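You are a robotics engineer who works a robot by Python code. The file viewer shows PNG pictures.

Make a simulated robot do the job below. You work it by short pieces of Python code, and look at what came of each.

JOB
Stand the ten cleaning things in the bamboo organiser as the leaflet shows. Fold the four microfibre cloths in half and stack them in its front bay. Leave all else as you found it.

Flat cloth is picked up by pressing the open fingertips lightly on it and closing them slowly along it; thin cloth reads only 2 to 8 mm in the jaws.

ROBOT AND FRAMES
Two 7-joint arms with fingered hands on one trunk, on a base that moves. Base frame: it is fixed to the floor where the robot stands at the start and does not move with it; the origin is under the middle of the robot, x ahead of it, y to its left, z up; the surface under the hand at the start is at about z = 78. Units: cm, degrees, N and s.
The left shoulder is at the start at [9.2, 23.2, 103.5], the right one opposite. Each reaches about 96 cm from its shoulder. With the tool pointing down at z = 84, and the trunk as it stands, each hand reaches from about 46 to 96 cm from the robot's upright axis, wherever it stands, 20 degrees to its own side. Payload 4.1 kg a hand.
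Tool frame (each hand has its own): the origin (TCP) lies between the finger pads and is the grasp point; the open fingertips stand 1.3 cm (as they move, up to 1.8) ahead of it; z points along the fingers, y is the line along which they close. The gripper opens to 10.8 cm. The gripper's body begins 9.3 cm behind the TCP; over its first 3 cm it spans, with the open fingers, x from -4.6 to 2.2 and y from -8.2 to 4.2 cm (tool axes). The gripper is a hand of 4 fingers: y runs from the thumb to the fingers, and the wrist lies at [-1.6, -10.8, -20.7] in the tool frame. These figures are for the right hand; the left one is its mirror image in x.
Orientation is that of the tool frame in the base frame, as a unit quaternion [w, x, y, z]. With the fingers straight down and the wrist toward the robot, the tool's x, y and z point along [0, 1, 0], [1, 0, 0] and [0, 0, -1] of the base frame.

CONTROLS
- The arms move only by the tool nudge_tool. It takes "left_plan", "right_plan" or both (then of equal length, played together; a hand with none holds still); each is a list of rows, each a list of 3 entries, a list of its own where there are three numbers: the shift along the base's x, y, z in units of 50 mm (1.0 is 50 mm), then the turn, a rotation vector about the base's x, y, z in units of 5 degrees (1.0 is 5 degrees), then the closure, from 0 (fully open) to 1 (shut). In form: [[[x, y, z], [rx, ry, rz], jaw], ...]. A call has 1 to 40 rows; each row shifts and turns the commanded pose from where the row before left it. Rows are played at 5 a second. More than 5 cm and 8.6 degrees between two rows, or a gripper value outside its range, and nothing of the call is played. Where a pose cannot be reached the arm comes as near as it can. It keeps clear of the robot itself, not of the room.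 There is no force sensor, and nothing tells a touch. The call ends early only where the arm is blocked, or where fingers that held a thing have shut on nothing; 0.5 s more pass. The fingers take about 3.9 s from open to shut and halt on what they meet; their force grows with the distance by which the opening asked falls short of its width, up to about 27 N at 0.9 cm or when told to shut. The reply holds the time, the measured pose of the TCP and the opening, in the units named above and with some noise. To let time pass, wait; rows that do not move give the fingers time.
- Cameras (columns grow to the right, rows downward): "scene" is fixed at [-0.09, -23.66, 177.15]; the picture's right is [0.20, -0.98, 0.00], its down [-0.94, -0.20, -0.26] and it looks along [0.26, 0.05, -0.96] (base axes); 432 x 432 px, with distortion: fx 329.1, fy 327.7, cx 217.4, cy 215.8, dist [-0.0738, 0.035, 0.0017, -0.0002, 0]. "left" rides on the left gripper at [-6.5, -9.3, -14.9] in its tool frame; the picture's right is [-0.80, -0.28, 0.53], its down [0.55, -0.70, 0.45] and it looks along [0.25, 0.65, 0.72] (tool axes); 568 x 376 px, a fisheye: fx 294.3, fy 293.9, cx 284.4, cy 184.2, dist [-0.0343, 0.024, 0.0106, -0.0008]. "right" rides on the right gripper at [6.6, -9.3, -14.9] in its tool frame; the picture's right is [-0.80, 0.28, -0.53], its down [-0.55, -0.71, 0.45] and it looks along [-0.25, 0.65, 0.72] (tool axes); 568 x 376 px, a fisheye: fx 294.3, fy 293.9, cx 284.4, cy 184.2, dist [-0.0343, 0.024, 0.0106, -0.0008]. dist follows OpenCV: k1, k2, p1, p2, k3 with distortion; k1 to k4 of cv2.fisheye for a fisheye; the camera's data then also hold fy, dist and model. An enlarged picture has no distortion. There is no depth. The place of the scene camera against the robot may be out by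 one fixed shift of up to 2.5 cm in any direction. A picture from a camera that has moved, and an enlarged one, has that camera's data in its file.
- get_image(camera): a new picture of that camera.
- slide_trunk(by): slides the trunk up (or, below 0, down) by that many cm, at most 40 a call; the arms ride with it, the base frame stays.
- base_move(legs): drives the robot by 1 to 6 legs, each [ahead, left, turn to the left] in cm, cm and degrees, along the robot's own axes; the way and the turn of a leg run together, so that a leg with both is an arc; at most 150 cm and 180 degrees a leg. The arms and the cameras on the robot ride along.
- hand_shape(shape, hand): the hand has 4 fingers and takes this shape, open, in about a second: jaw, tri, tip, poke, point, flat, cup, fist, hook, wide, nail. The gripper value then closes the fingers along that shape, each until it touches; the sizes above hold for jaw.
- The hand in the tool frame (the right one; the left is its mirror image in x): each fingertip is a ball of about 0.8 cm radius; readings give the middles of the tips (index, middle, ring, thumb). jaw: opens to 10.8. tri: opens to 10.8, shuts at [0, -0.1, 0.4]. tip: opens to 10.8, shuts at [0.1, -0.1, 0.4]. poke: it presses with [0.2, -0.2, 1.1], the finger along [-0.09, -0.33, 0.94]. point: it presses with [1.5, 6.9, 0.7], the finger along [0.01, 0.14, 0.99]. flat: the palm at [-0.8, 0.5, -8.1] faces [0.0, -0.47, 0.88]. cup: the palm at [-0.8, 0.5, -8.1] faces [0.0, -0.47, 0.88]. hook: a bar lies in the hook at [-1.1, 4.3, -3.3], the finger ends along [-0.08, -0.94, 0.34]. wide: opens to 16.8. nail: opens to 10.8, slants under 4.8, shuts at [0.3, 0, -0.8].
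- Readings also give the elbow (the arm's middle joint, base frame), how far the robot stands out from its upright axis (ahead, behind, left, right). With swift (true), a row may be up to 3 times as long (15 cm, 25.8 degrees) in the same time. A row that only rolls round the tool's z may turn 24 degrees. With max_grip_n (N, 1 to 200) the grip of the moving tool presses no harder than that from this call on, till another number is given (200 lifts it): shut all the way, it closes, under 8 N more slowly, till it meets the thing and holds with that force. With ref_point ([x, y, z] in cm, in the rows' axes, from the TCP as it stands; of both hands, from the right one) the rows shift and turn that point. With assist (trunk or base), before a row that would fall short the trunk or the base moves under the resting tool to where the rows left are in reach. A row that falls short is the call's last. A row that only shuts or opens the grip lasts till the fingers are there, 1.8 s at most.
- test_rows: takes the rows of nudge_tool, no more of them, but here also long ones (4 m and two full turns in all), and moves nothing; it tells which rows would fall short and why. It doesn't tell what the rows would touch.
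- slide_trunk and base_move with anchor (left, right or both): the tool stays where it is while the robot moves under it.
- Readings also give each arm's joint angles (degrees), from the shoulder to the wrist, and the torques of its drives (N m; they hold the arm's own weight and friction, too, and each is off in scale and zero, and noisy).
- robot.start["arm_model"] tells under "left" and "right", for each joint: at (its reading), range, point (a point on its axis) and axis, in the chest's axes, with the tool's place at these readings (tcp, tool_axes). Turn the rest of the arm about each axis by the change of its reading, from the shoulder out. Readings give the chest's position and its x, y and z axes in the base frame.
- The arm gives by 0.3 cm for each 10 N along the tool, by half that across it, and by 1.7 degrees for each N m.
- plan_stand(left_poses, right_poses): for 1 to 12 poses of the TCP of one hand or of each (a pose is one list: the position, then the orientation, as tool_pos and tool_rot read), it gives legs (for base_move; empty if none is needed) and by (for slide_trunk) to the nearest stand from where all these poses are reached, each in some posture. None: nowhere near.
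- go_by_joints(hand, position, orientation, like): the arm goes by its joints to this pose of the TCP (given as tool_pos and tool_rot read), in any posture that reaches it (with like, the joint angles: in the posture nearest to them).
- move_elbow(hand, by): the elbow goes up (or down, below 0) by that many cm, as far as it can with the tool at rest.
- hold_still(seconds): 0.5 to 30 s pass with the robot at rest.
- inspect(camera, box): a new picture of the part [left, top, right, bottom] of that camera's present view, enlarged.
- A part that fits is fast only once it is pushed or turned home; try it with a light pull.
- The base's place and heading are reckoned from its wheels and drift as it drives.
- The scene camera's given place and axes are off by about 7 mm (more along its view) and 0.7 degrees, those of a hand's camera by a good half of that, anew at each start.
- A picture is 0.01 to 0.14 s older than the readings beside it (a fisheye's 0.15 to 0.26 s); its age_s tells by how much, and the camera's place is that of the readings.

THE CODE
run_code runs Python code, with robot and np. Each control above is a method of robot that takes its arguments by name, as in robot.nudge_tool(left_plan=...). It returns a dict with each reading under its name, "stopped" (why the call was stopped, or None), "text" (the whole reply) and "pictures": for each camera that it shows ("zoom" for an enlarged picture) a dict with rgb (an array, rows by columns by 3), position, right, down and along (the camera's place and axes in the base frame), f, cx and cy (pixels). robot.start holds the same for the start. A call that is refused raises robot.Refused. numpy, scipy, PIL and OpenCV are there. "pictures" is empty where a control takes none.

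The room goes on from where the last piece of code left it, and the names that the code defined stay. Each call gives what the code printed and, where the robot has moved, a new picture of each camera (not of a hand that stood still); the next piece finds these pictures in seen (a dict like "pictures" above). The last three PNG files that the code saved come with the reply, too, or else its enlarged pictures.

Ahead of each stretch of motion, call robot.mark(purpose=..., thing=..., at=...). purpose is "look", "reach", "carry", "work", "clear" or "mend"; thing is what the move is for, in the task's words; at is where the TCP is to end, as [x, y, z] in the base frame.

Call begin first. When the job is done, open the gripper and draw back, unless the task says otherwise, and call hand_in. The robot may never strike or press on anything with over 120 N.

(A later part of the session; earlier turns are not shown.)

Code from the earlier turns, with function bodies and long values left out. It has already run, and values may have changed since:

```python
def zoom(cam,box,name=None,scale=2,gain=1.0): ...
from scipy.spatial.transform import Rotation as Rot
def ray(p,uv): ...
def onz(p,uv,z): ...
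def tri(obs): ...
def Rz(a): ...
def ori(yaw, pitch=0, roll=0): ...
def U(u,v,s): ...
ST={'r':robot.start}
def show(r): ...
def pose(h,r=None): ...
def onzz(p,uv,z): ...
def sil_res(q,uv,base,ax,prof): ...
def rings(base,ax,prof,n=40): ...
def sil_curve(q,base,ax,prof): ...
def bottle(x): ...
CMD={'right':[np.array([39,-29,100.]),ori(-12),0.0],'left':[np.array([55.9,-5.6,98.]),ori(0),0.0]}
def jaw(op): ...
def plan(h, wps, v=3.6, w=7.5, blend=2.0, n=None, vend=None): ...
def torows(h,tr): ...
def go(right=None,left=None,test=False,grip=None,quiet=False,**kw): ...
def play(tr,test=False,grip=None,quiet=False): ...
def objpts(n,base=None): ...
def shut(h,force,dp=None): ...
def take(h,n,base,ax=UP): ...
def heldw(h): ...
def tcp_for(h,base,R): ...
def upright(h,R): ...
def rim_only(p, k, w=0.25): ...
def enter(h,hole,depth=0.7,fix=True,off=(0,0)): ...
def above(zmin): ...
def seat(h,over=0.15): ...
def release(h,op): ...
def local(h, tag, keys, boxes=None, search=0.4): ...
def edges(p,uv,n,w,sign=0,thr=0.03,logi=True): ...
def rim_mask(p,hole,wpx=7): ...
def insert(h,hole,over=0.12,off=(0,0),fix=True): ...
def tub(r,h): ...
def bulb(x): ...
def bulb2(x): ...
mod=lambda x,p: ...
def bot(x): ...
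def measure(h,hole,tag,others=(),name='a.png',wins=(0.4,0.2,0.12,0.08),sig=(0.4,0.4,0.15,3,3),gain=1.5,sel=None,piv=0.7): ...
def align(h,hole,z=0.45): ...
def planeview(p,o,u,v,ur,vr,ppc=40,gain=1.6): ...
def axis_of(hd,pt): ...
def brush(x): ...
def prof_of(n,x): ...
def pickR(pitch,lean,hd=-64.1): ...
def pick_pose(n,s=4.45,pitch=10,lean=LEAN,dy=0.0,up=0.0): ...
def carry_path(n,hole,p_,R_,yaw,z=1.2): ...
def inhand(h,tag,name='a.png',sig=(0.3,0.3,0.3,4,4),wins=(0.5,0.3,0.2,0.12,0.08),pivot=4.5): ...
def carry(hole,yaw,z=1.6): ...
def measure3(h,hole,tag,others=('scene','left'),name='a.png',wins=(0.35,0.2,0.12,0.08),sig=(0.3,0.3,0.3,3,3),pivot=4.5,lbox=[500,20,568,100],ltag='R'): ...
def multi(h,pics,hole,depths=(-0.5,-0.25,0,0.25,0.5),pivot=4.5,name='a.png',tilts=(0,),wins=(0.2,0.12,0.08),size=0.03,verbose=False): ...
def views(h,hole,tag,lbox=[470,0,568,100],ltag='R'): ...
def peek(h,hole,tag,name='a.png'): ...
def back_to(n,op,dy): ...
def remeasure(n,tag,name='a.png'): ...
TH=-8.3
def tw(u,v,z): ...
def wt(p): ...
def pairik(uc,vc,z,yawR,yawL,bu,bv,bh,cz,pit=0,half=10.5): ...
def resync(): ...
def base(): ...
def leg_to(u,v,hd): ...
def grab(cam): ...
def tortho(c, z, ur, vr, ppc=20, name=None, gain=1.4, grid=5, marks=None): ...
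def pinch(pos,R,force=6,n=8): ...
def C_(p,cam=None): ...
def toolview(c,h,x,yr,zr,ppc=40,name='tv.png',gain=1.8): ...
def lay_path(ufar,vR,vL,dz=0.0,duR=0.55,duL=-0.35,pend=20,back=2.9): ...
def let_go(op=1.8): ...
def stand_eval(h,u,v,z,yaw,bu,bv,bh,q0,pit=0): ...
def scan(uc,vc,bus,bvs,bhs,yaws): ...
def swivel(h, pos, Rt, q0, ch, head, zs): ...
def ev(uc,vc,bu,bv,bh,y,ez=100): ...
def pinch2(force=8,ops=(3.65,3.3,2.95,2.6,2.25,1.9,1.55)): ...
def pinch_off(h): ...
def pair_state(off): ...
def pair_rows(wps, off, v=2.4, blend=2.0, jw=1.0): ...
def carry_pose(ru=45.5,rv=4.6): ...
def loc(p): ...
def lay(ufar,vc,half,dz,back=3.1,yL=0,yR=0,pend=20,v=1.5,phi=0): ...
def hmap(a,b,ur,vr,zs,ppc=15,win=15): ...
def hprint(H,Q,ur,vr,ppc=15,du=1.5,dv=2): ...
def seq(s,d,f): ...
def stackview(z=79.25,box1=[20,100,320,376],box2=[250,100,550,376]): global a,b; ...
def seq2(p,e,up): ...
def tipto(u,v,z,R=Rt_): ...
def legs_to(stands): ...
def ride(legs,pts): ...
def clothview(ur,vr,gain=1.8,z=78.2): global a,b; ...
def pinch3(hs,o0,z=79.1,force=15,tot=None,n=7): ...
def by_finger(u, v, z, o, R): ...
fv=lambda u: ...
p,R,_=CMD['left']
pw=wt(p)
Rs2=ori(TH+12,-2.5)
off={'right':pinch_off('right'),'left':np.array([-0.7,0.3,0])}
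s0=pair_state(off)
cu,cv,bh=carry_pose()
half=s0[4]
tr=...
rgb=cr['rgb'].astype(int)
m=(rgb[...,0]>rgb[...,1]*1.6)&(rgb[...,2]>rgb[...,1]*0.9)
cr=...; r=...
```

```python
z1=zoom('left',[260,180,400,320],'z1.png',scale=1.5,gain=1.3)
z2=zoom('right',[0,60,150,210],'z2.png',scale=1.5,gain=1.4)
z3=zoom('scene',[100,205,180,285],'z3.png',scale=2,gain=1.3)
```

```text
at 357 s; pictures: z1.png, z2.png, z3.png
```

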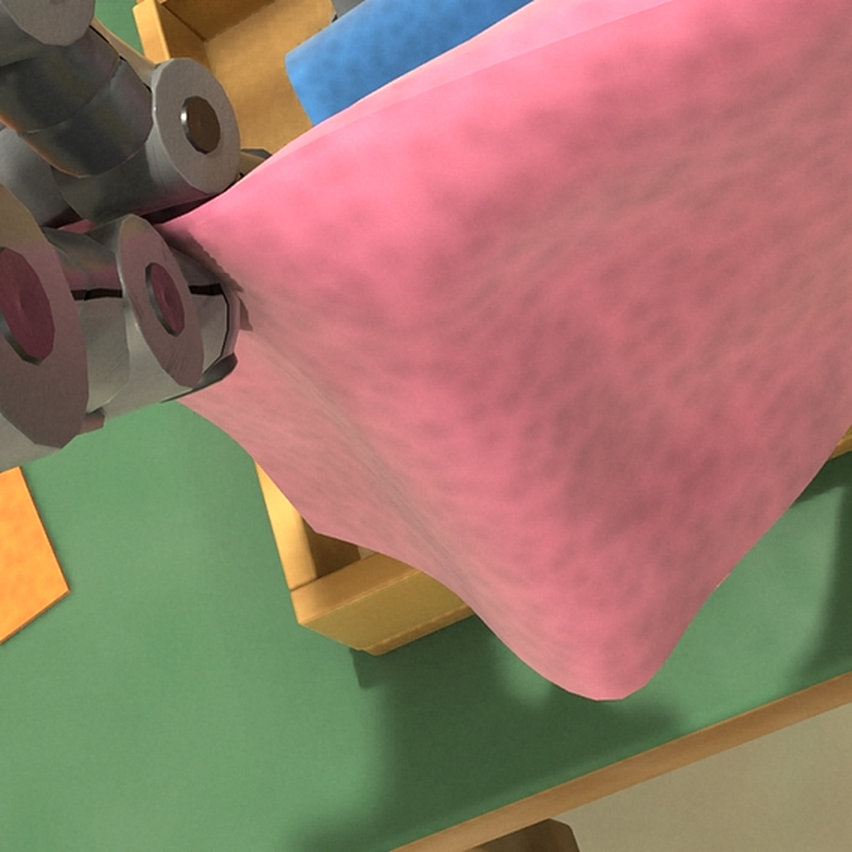

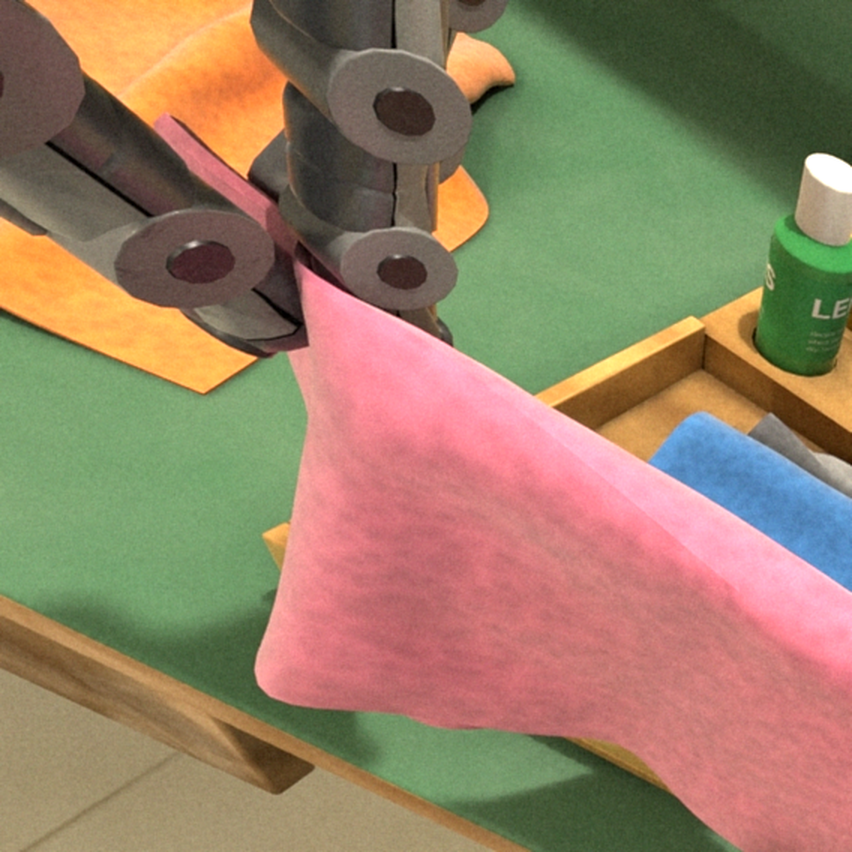

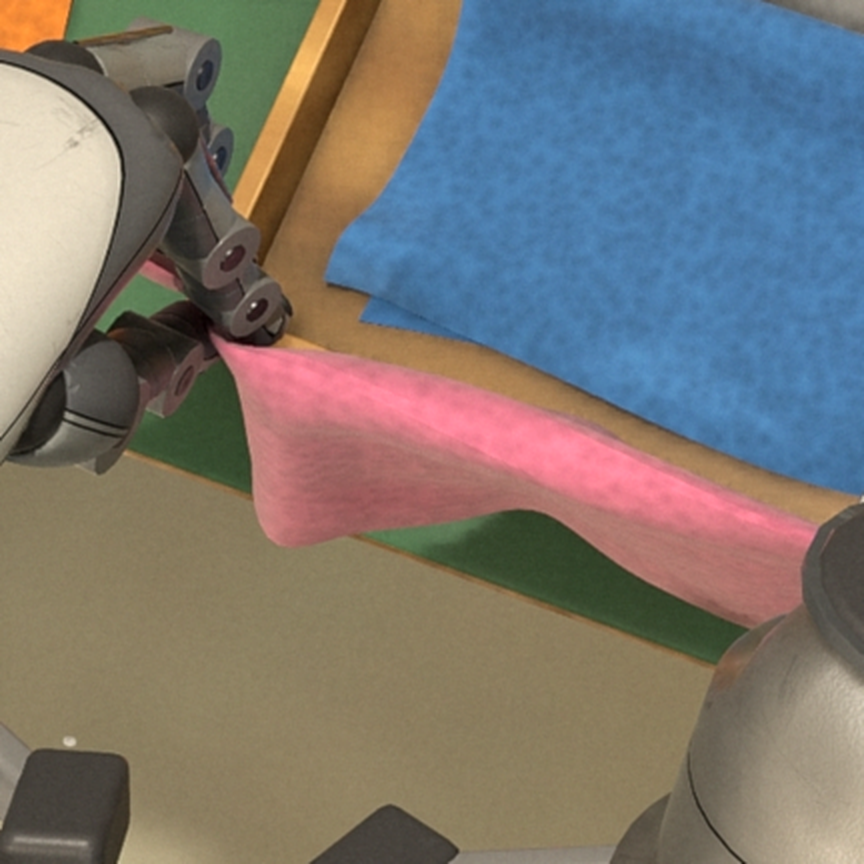

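```python
a,b=C_(z2,'right'),C_(z1,'left'); s=pair_state(off); half=s[4]
t=tri([(a,U(268,697,1.5)),(b,U(610,699,1.5))]); print('cone',t[1],loc(t[0]))
tr=pair_rows([[14.3,-7.45,94.6,0,half,3,0,3],[14.6,-7.45,92.0,0,half,3,0,3],[16.9,-7.45,90.7,0,half,4,0,3]],off,v=1.0,blend=0.7)
robot.mark(purpose='carry',thing='pink microfibre cloth',at=[float(x) for x in np.round(tw(26.5,-17,82.3),1)])
play(tr)
r=robot.hold_still(seconds=0.5); ST['r']=r
z1=zoom('right',[0,70,290,360],'z1.png',scale=1.5,gain=1.4)
z2=zoom('left',[270,130,510,370],'z2.png',scale=1.5,gain=1.3)
z3=zoom('scene',[110,170,230,290],'z3.png',scale=2,gain=1.3)
```

```text
cone [0.04 0.04] [-3.47  9.19 -9.54]
t 361.1 right at [ 15.18 -19.49  90.76] err [-0.05  0.01 -0.01] rot err [ 0.1  0.2 -0.2] open 0.11 q [ 138   56 -110  116  -90   61  -93] elb [-10.8, -46.7, 124.1]
t 361.1 left at [16.68  0.51 90.66] err [-0.13  0.05 -0.02] rot err [ 0.  -0.1  0.3] open 0.22 q [ 105   69  -69  123 -100   88  -99] elb [4.8, 36.4, 110.8]
at 362 s; pictures: scene, right, left, z1.png, z2.png, z3.png
```

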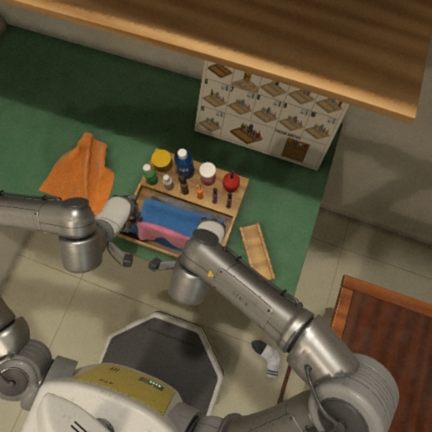

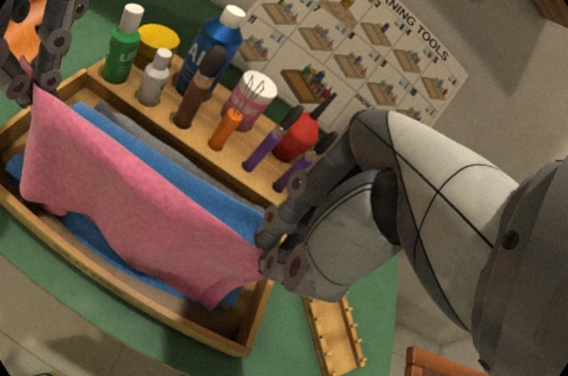

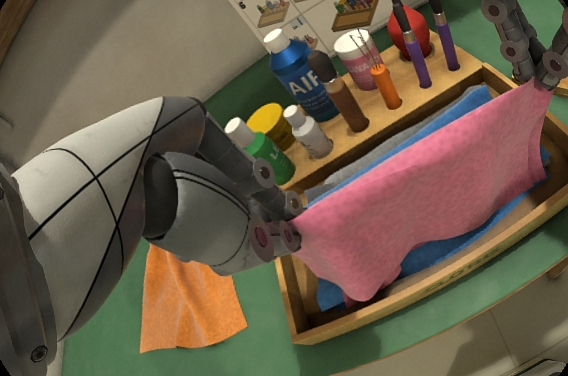

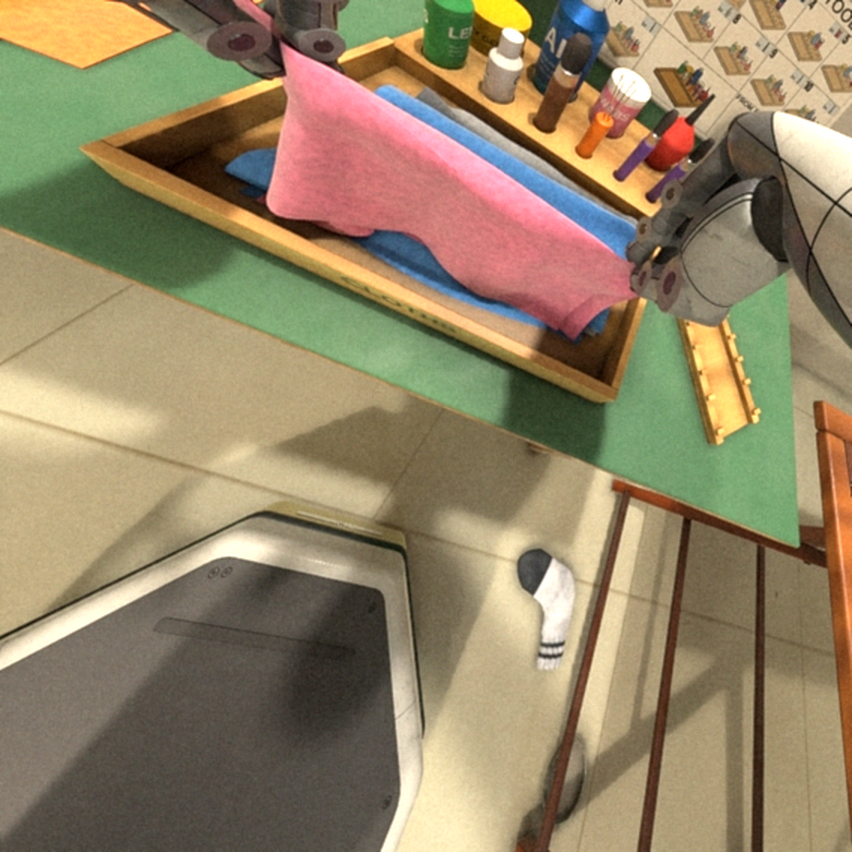

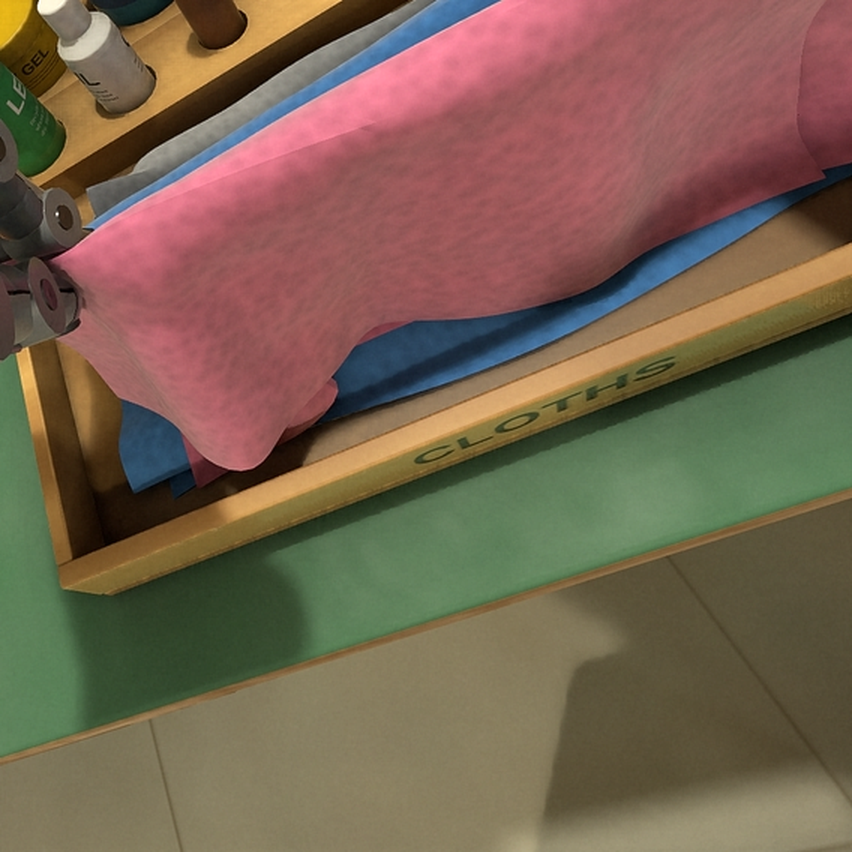

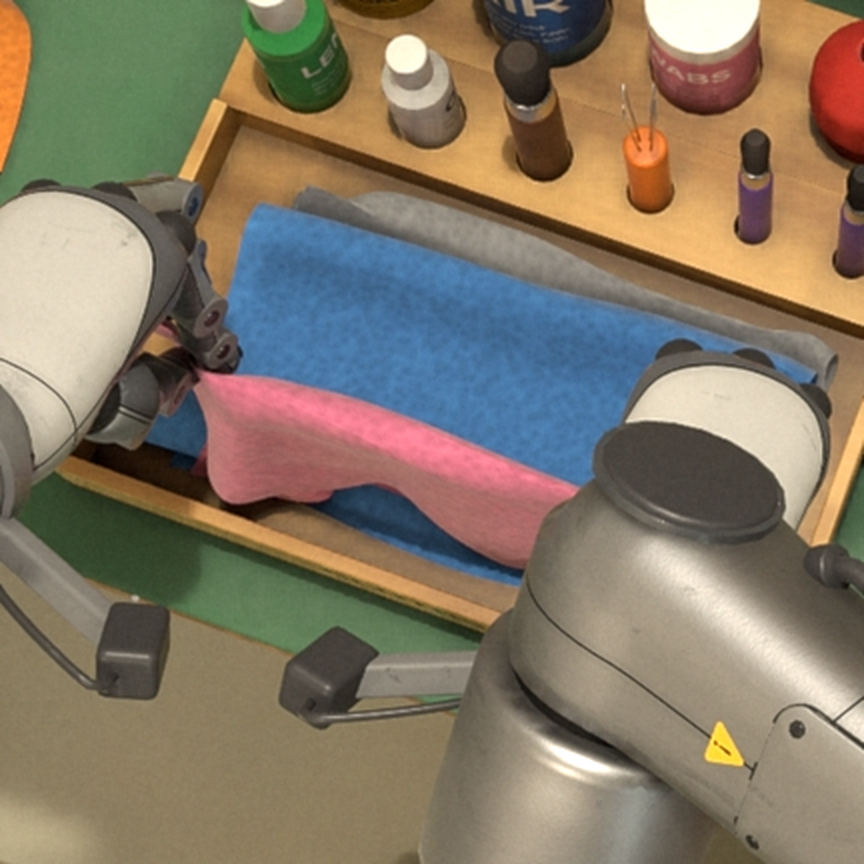

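```python
b=C_(z2,'left'); a=C_(z1,'right')
nipL=CMD['left'][0]+CMD['left'][1]@off['left']-[0,0,0.4]; print(wt(nipL))
for z in (83,82,81.5,81,80):
    p=np.array(onz(b,*U(120,400,1.5),z)) if False else None
import inspect as _i; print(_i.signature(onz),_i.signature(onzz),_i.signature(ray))
def hit(c,u,v,z):
    try: return np.array(onz(c,U(u,v,1.5),z))
    except TypeError: return np.array(onz(c,*U(u,v,1.5),z))
for z in (83,82,81.5,81,80):
    p=hit(b,120,400,z); print(z,np.round(wt(p),2),round(float(np.linalg.norm(p-nipL)),2))
print('bottom L',wt(hit(b,197,487,79.1)),'blue topL',wt(hit(b,133,492,79.1)))
print('top R',wt(hit(a,560,328,79.3)),'bottom R',wt(hit(a,574,339,79.2)))
```

```text
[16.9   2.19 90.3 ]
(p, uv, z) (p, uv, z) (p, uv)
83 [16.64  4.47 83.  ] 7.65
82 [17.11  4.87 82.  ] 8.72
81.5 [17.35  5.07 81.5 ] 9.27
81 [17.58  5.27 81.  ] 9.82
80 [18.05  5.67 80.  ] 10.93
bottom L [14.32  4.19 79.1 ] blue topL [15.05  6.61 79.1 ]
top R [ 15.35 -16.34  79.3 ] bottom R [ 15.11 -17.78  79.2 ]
at 362 s; pictures: none, as the robot has not moved
```

```python
def two(uR,zR,uL,zL,vc,D,pit,yR=0,yL=3):
    du=uL-uR; dz=zL-zR; hz=np.sqrt(D*D-dz*dz); phi=np.degrees(np.arcsin(-du/hz))
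    return [(uR+uL)/2,vc,(zR+zL)/2,phi,hz/2,pit,yR-phi*0.5,yL-phi*0.5,dz]
D=2*half
tr=pair_rows([two(18.9,89.4,18.9,90.7,-7.45,D,5),two(19.2,88.9,16.0,90.0,-7.55,D,5),two(19.4,88.4,15.4,88.5,-7.6,D,5)],off,v=0.6,blend=0.4)
play(tr)
r=robot.hold_still(seconds=0.5); ST['r']=r
z1=zoom('right',[0,70,290,360],'z1.png',scale=1.5,gain=1.4)
z2=zoom('left',[270,130,510,370],'z2.png',scale=1.5,gain=1.3)
z3=zoom('scene',[110,170,230,290],'z3.png',scale=2,gain=1.3)
```

```text
t 365.3 right at [ 17.67 -19.67  88.5 ] err [-0.05  0.03  0.01] rot err [-0.1  0.2 -0. ] open 0.11 q [ 133   56 -110  114  -95   56  -97] elb [-9.1, -47.5, 122.3]
t 365.3 left at [15.14  0.35 88.47] err [-0.06  0.06 -0.  ] rot err [0.2 0.1 0.1] open 0.22 q [ 106   66  -71  127 -102   93  -87] elb [5.9, 34.6, 111.1]
at 366 s; pictures: scene, right, left, z1.png, z2.png, z3.png
```

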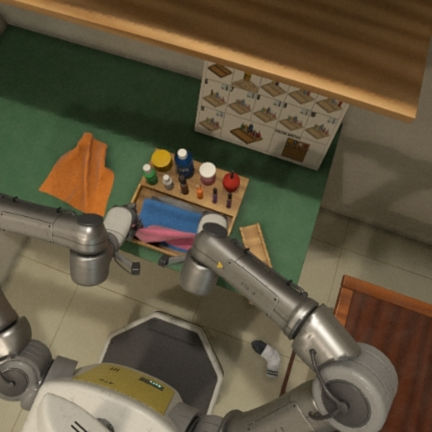

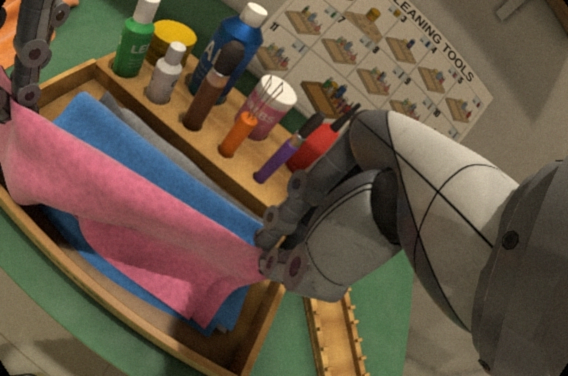

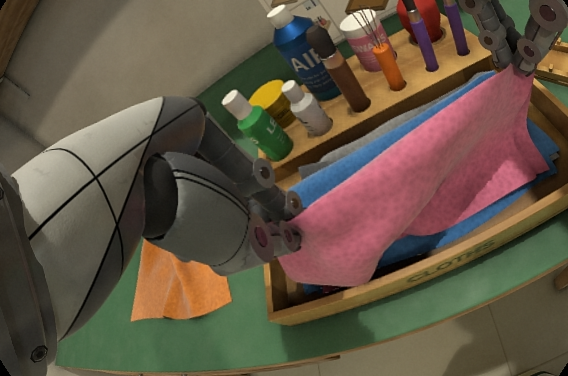

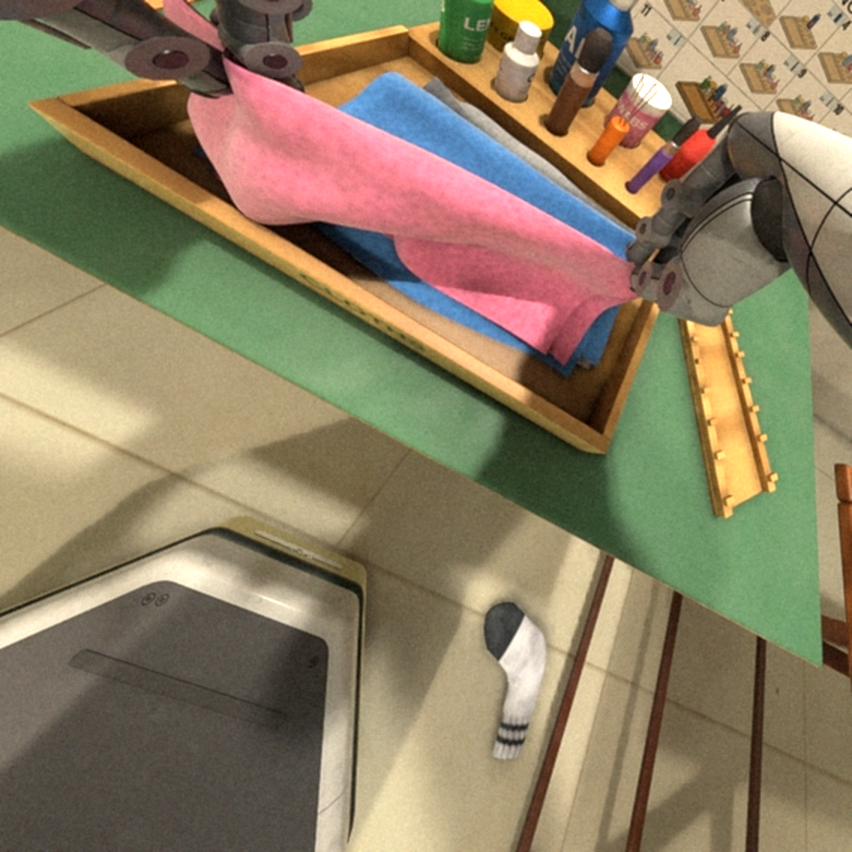

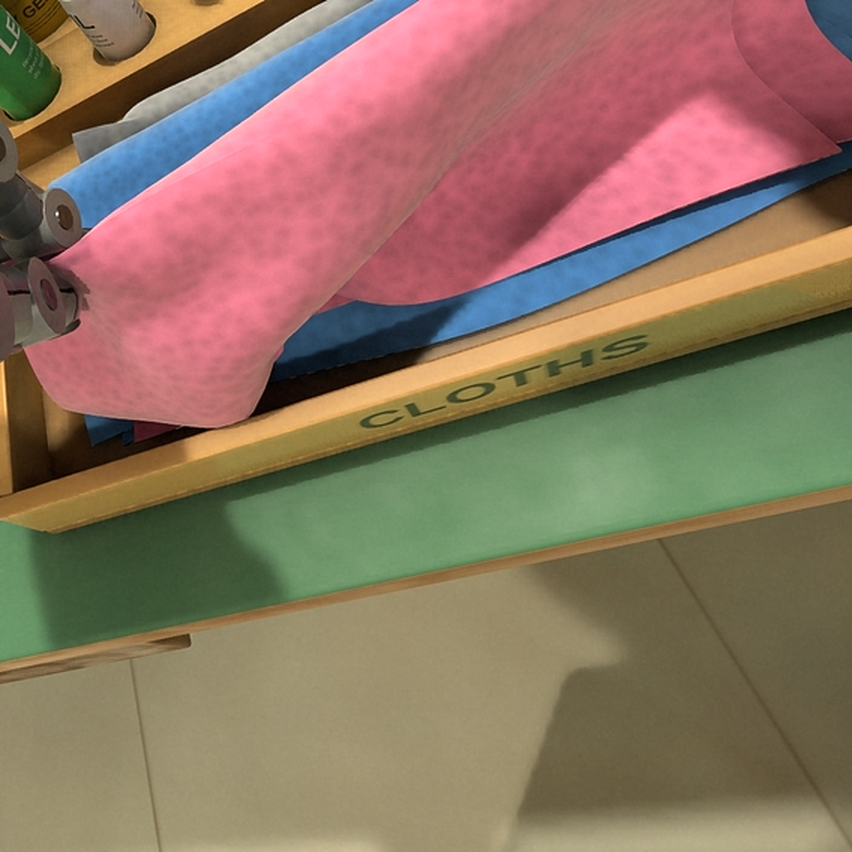

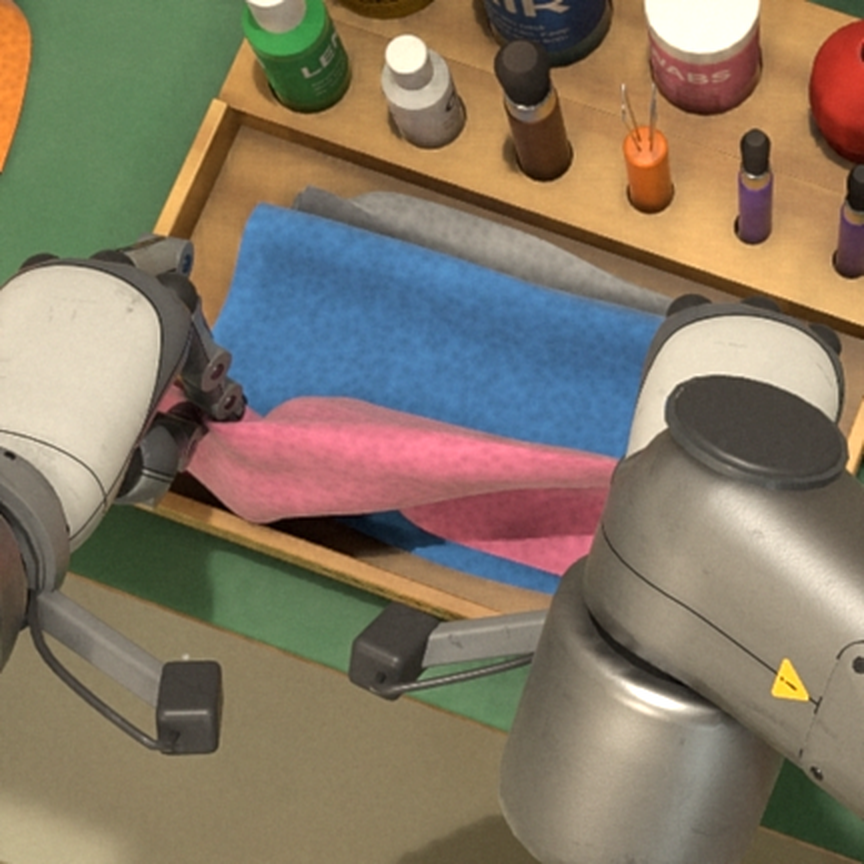

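```python
tr=pair_rows([two(21.5,87.0,19.0,87.4,-7.55,D,8),two(23.7,84.8,22.0,85.0,-7.5,D,12),two(25.6,82.9,23.8,82.9,-7.45,D,14)],off,v=0.8,blend=0.8)
play(tr)
r=robot.hold_still(seconds=0.5); ST['r']=r
z1=zoom('right',[0,70,306,376],'z1.png',scale=1.5,gain=1.4)
z2=zoom('left',[240,150,466,376],'z2.png',scale=1.5,gain=1.3)
z3=zoom('scene',[110,170,230,290],'z3.png',scale=2,gain=1.3)
```

```text
t 369.7 right at [ 23.77 -20.66  83.18] err [-0.05  0.    0.04] rot err [ 0.2  0.3 -0.1] open 0.11 q [ 128   49 -112  113 -115   55  -80] elb [-4.8, -45.0, 119.8]
t 369.7 left at [23.46 -0.55 82.78] err [-0.14  0.04 -0.05] rot err [ 0.1  0.3 -0.1] open 0.22 q [  98   64  -76  124 -122   84  -90] elb [8.0, 34.5, 106.7]
at 370 s; pictures: scene, right, left, z1.png, z2.png, z3.png
```

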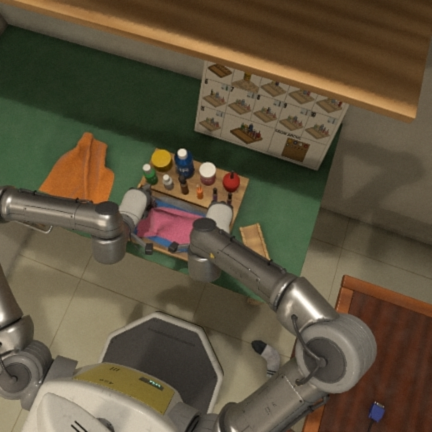

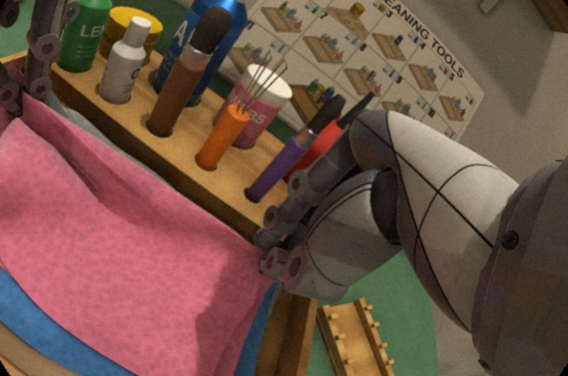

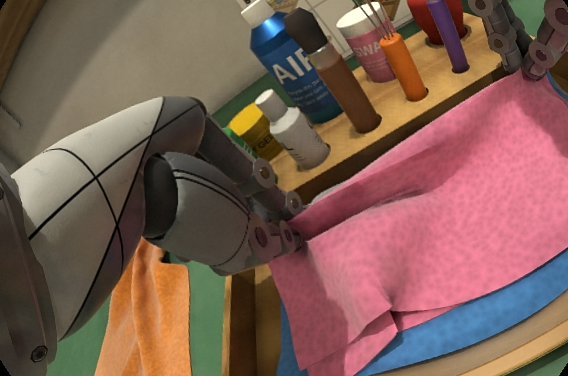

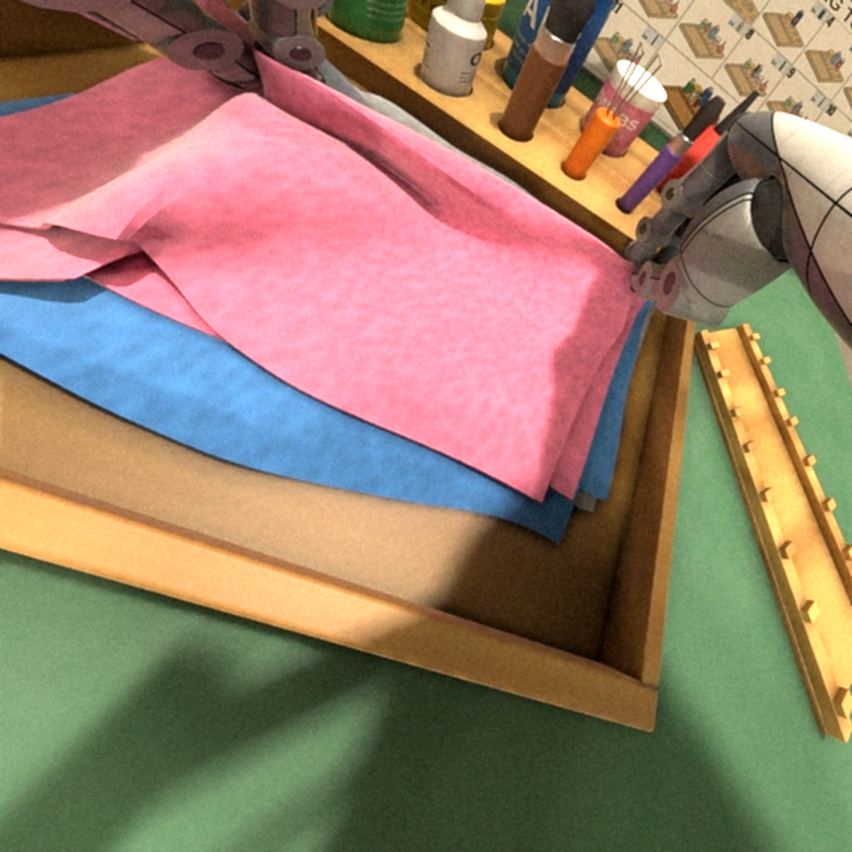

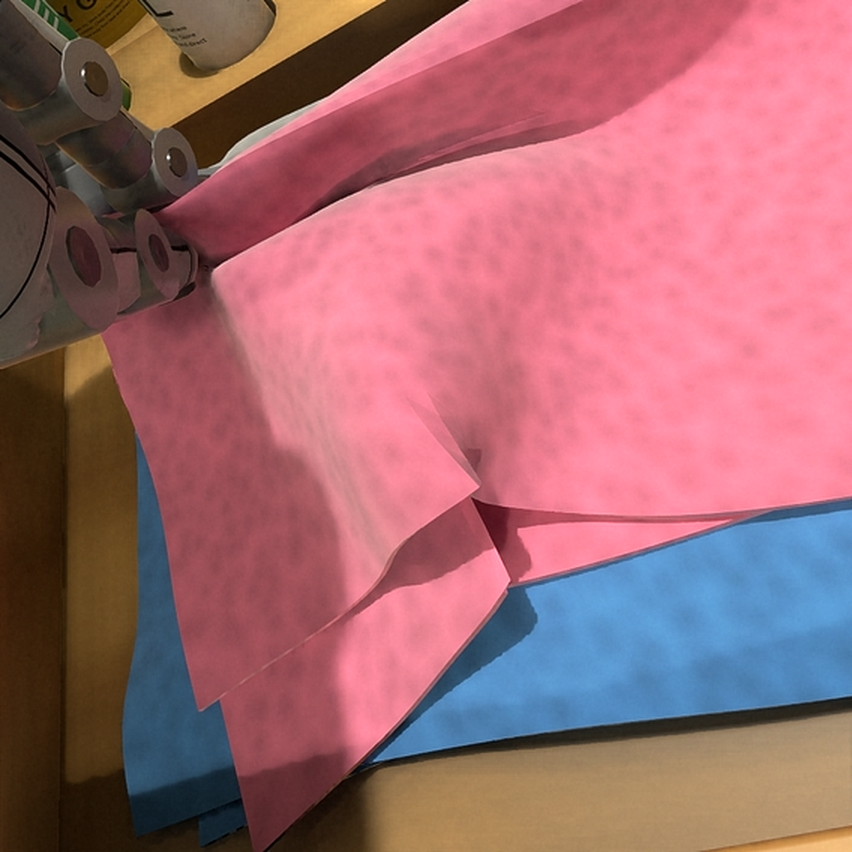

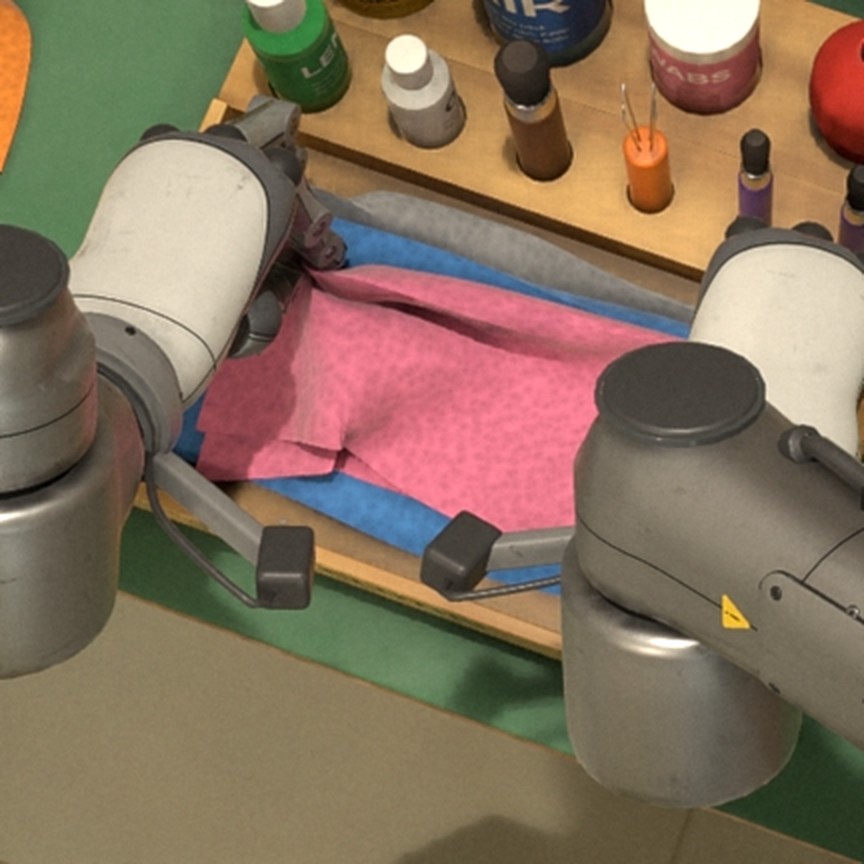

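```python
tr=pair_rows([two(26.1,82.3,24.8,82.0,-7.45,D,15)],off,v=0.6,blend=0.3)
keep={h:list(CMD[h]) for h in CMD}
f_=Rz(TH)@np.array([1.0,0,0])
for h,fw in (('right',-0.6),('left',0.25)):
    p,R,_=tr[h][-1]
    tr[h]+=[(p+f_*fw*0.5+[0,0,0.1],R,jaw(1.5)),(p+f_*fw+[0,0,0.3],R,jaw(2.2)),(p+f_*fw+[0,0,0.5],R,jaw(2.2)),(p+f_*fw+[0,0,1.2],R,jaw(2.2)),(p+f_*fw+[0,0,2.4],R,jaw(2.2)),(p+f_*(fw-0.6)+[0,0,3.8],R,jaw(2.2))]
    CMD[h]=list(tr[h][-1])
    tr[h]+=plan(h,[(tw(19,-15.5 if h=='right' else 3.3,86),ori(TH,0),jaw(0.6))],v=2.0,n=6)
    CMD[h]=keep[h]
robot.mark(purpose='clear',thing='pink microfibre cloth',at=[float(x) for x in np.round(tr['right'][-1][0],1)])
play(tr)
r=robot.hold_still(seconds=0.5); ST['r']=r
stackview(79.5,[0,60,310,376],[260,60,568,376])
z3=zoom('scene',[110,150,250,290],'z3.png',scale=2,gain=1.2)
```

```text
t 374.3 right at [ 16.56 -18.12  86.03] err [-0.   -0.04  0.03] rot err [-0.  -0.2 -0.2] open 0.58 q [ 132   51 -110  113  -91   59  -91] elb [-7.1, -44.8, 122.3]
t 374.3 left at [19.23  0.61 85.98] err [-0.05  0.09 -0.02] rot err [ 0.1 -0.2 -0.1] open 0.99 q [ 100   69  -73  120 -102   81 -105] elb [5.7, 36.8, 108.4]
at 375 s; pictures: scene, right, left, o1.png, o2.png, z3.png
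```

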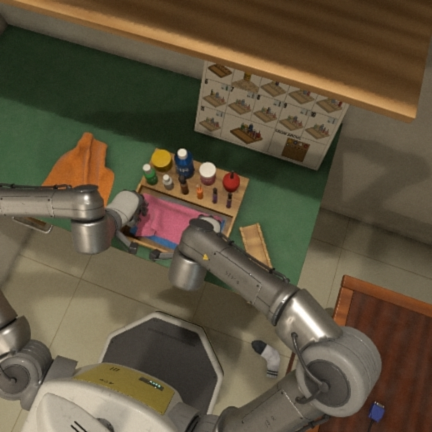

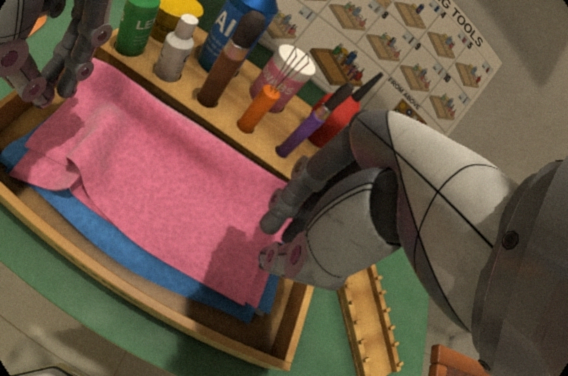

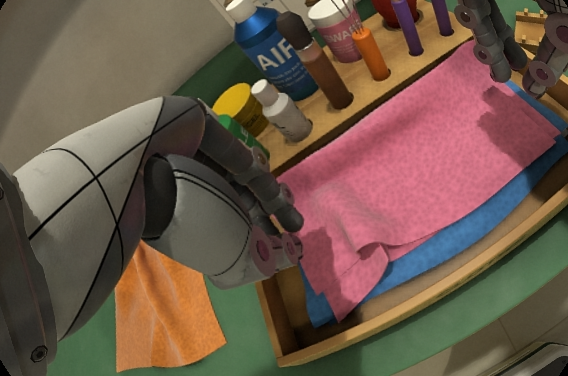

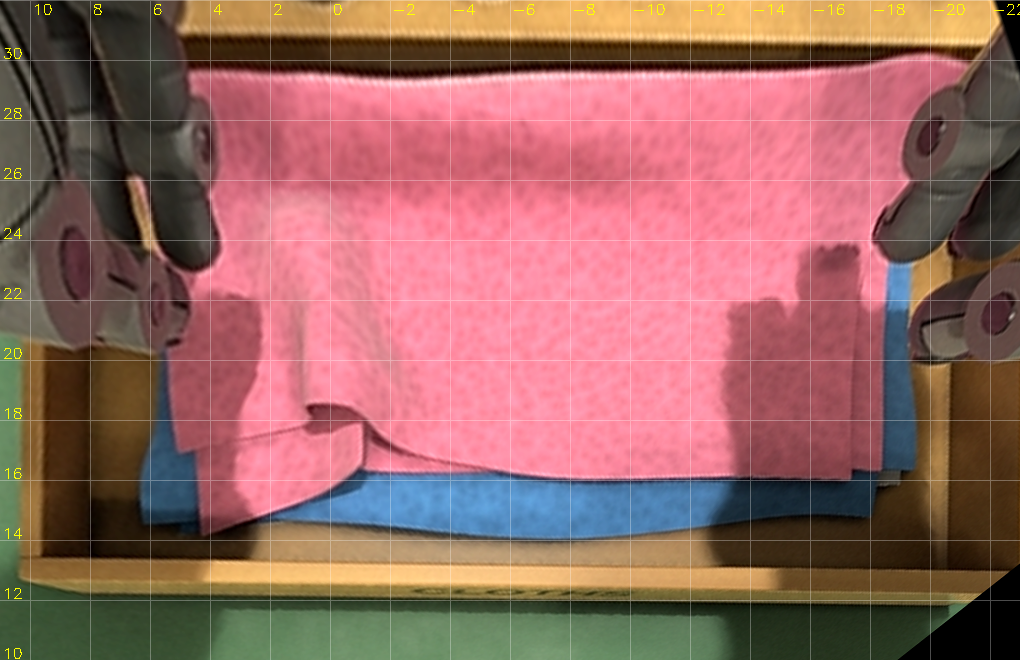

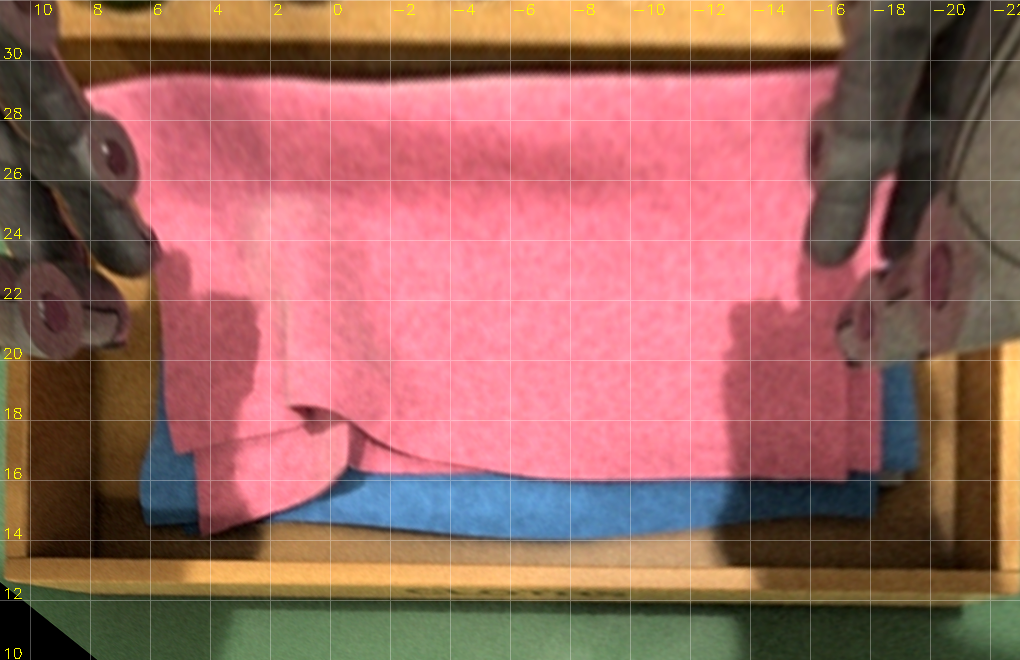

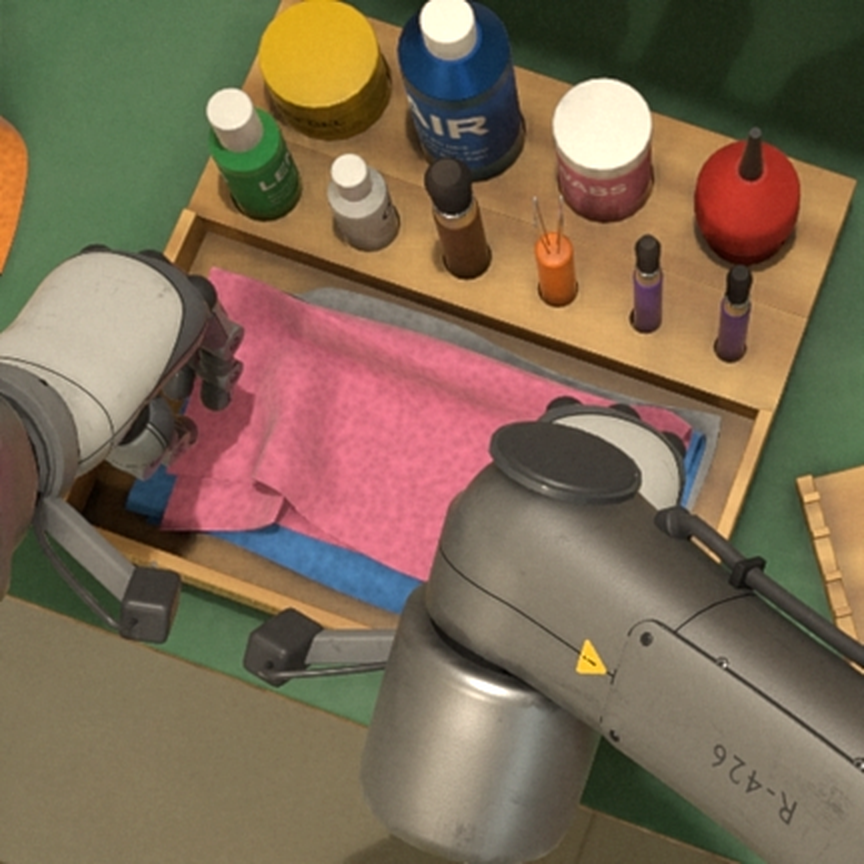

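```python
R_=ori(TH,0); j_=jaw(0.6)
sL=np.array([18.9,3.5]); dL=np.array([-0.3,1.9]); sR=np.array([18.8,-15.5])
robot.mark(purpose='work',thing='pink microfibre cloth',at=[float(x) for x in np.round(tw(*(sL+dL),80.5),1)])
zs=(85,83.4,82,81.2,80.8)
tr={'left':[(tw(*sL,z),R_,j_) for z in zs+(80.55,80.52)]+[(tw(*(sL+dL*k),80.52),R_,j_) for k in np.linspace(0,1,8)[1:]],
    'right':[(tw(*sR,z),R_,j_) for z in zs+(80.45,)+(80.38,)*8]}
play(tr,grip=6)
r=robot.hold_still(seconds=0.5); ST['r']=r
stackview(79.4,[0,60,310,376],[260,60,568,376])
z3=zoom('right',[0,60,160,220],'z3.png',scale=1.5,gain=1.5)
```

```text
t 378.1 left at [19.1   2.59 80.65] err [-0.08 -0.07  0.13] rot err [-0.2 -0.3 -0.2] open 0.52 q [  94   71  -75  124 -108   78 -102] elb [5.4, 38.7, 105.7]
t 378.1 right at [ 16.37 -18.03  80.55] err [0.   0.02 0.17] rot err [-0.  -0.2 -0.2] open 0.86 q [ 129   47 -112  116  -99   56  -82] elb [-4.5, -43.4, 120.5]
at 379 s; pictures: scene, right, left, o1.png, o2.png, z3.png
```

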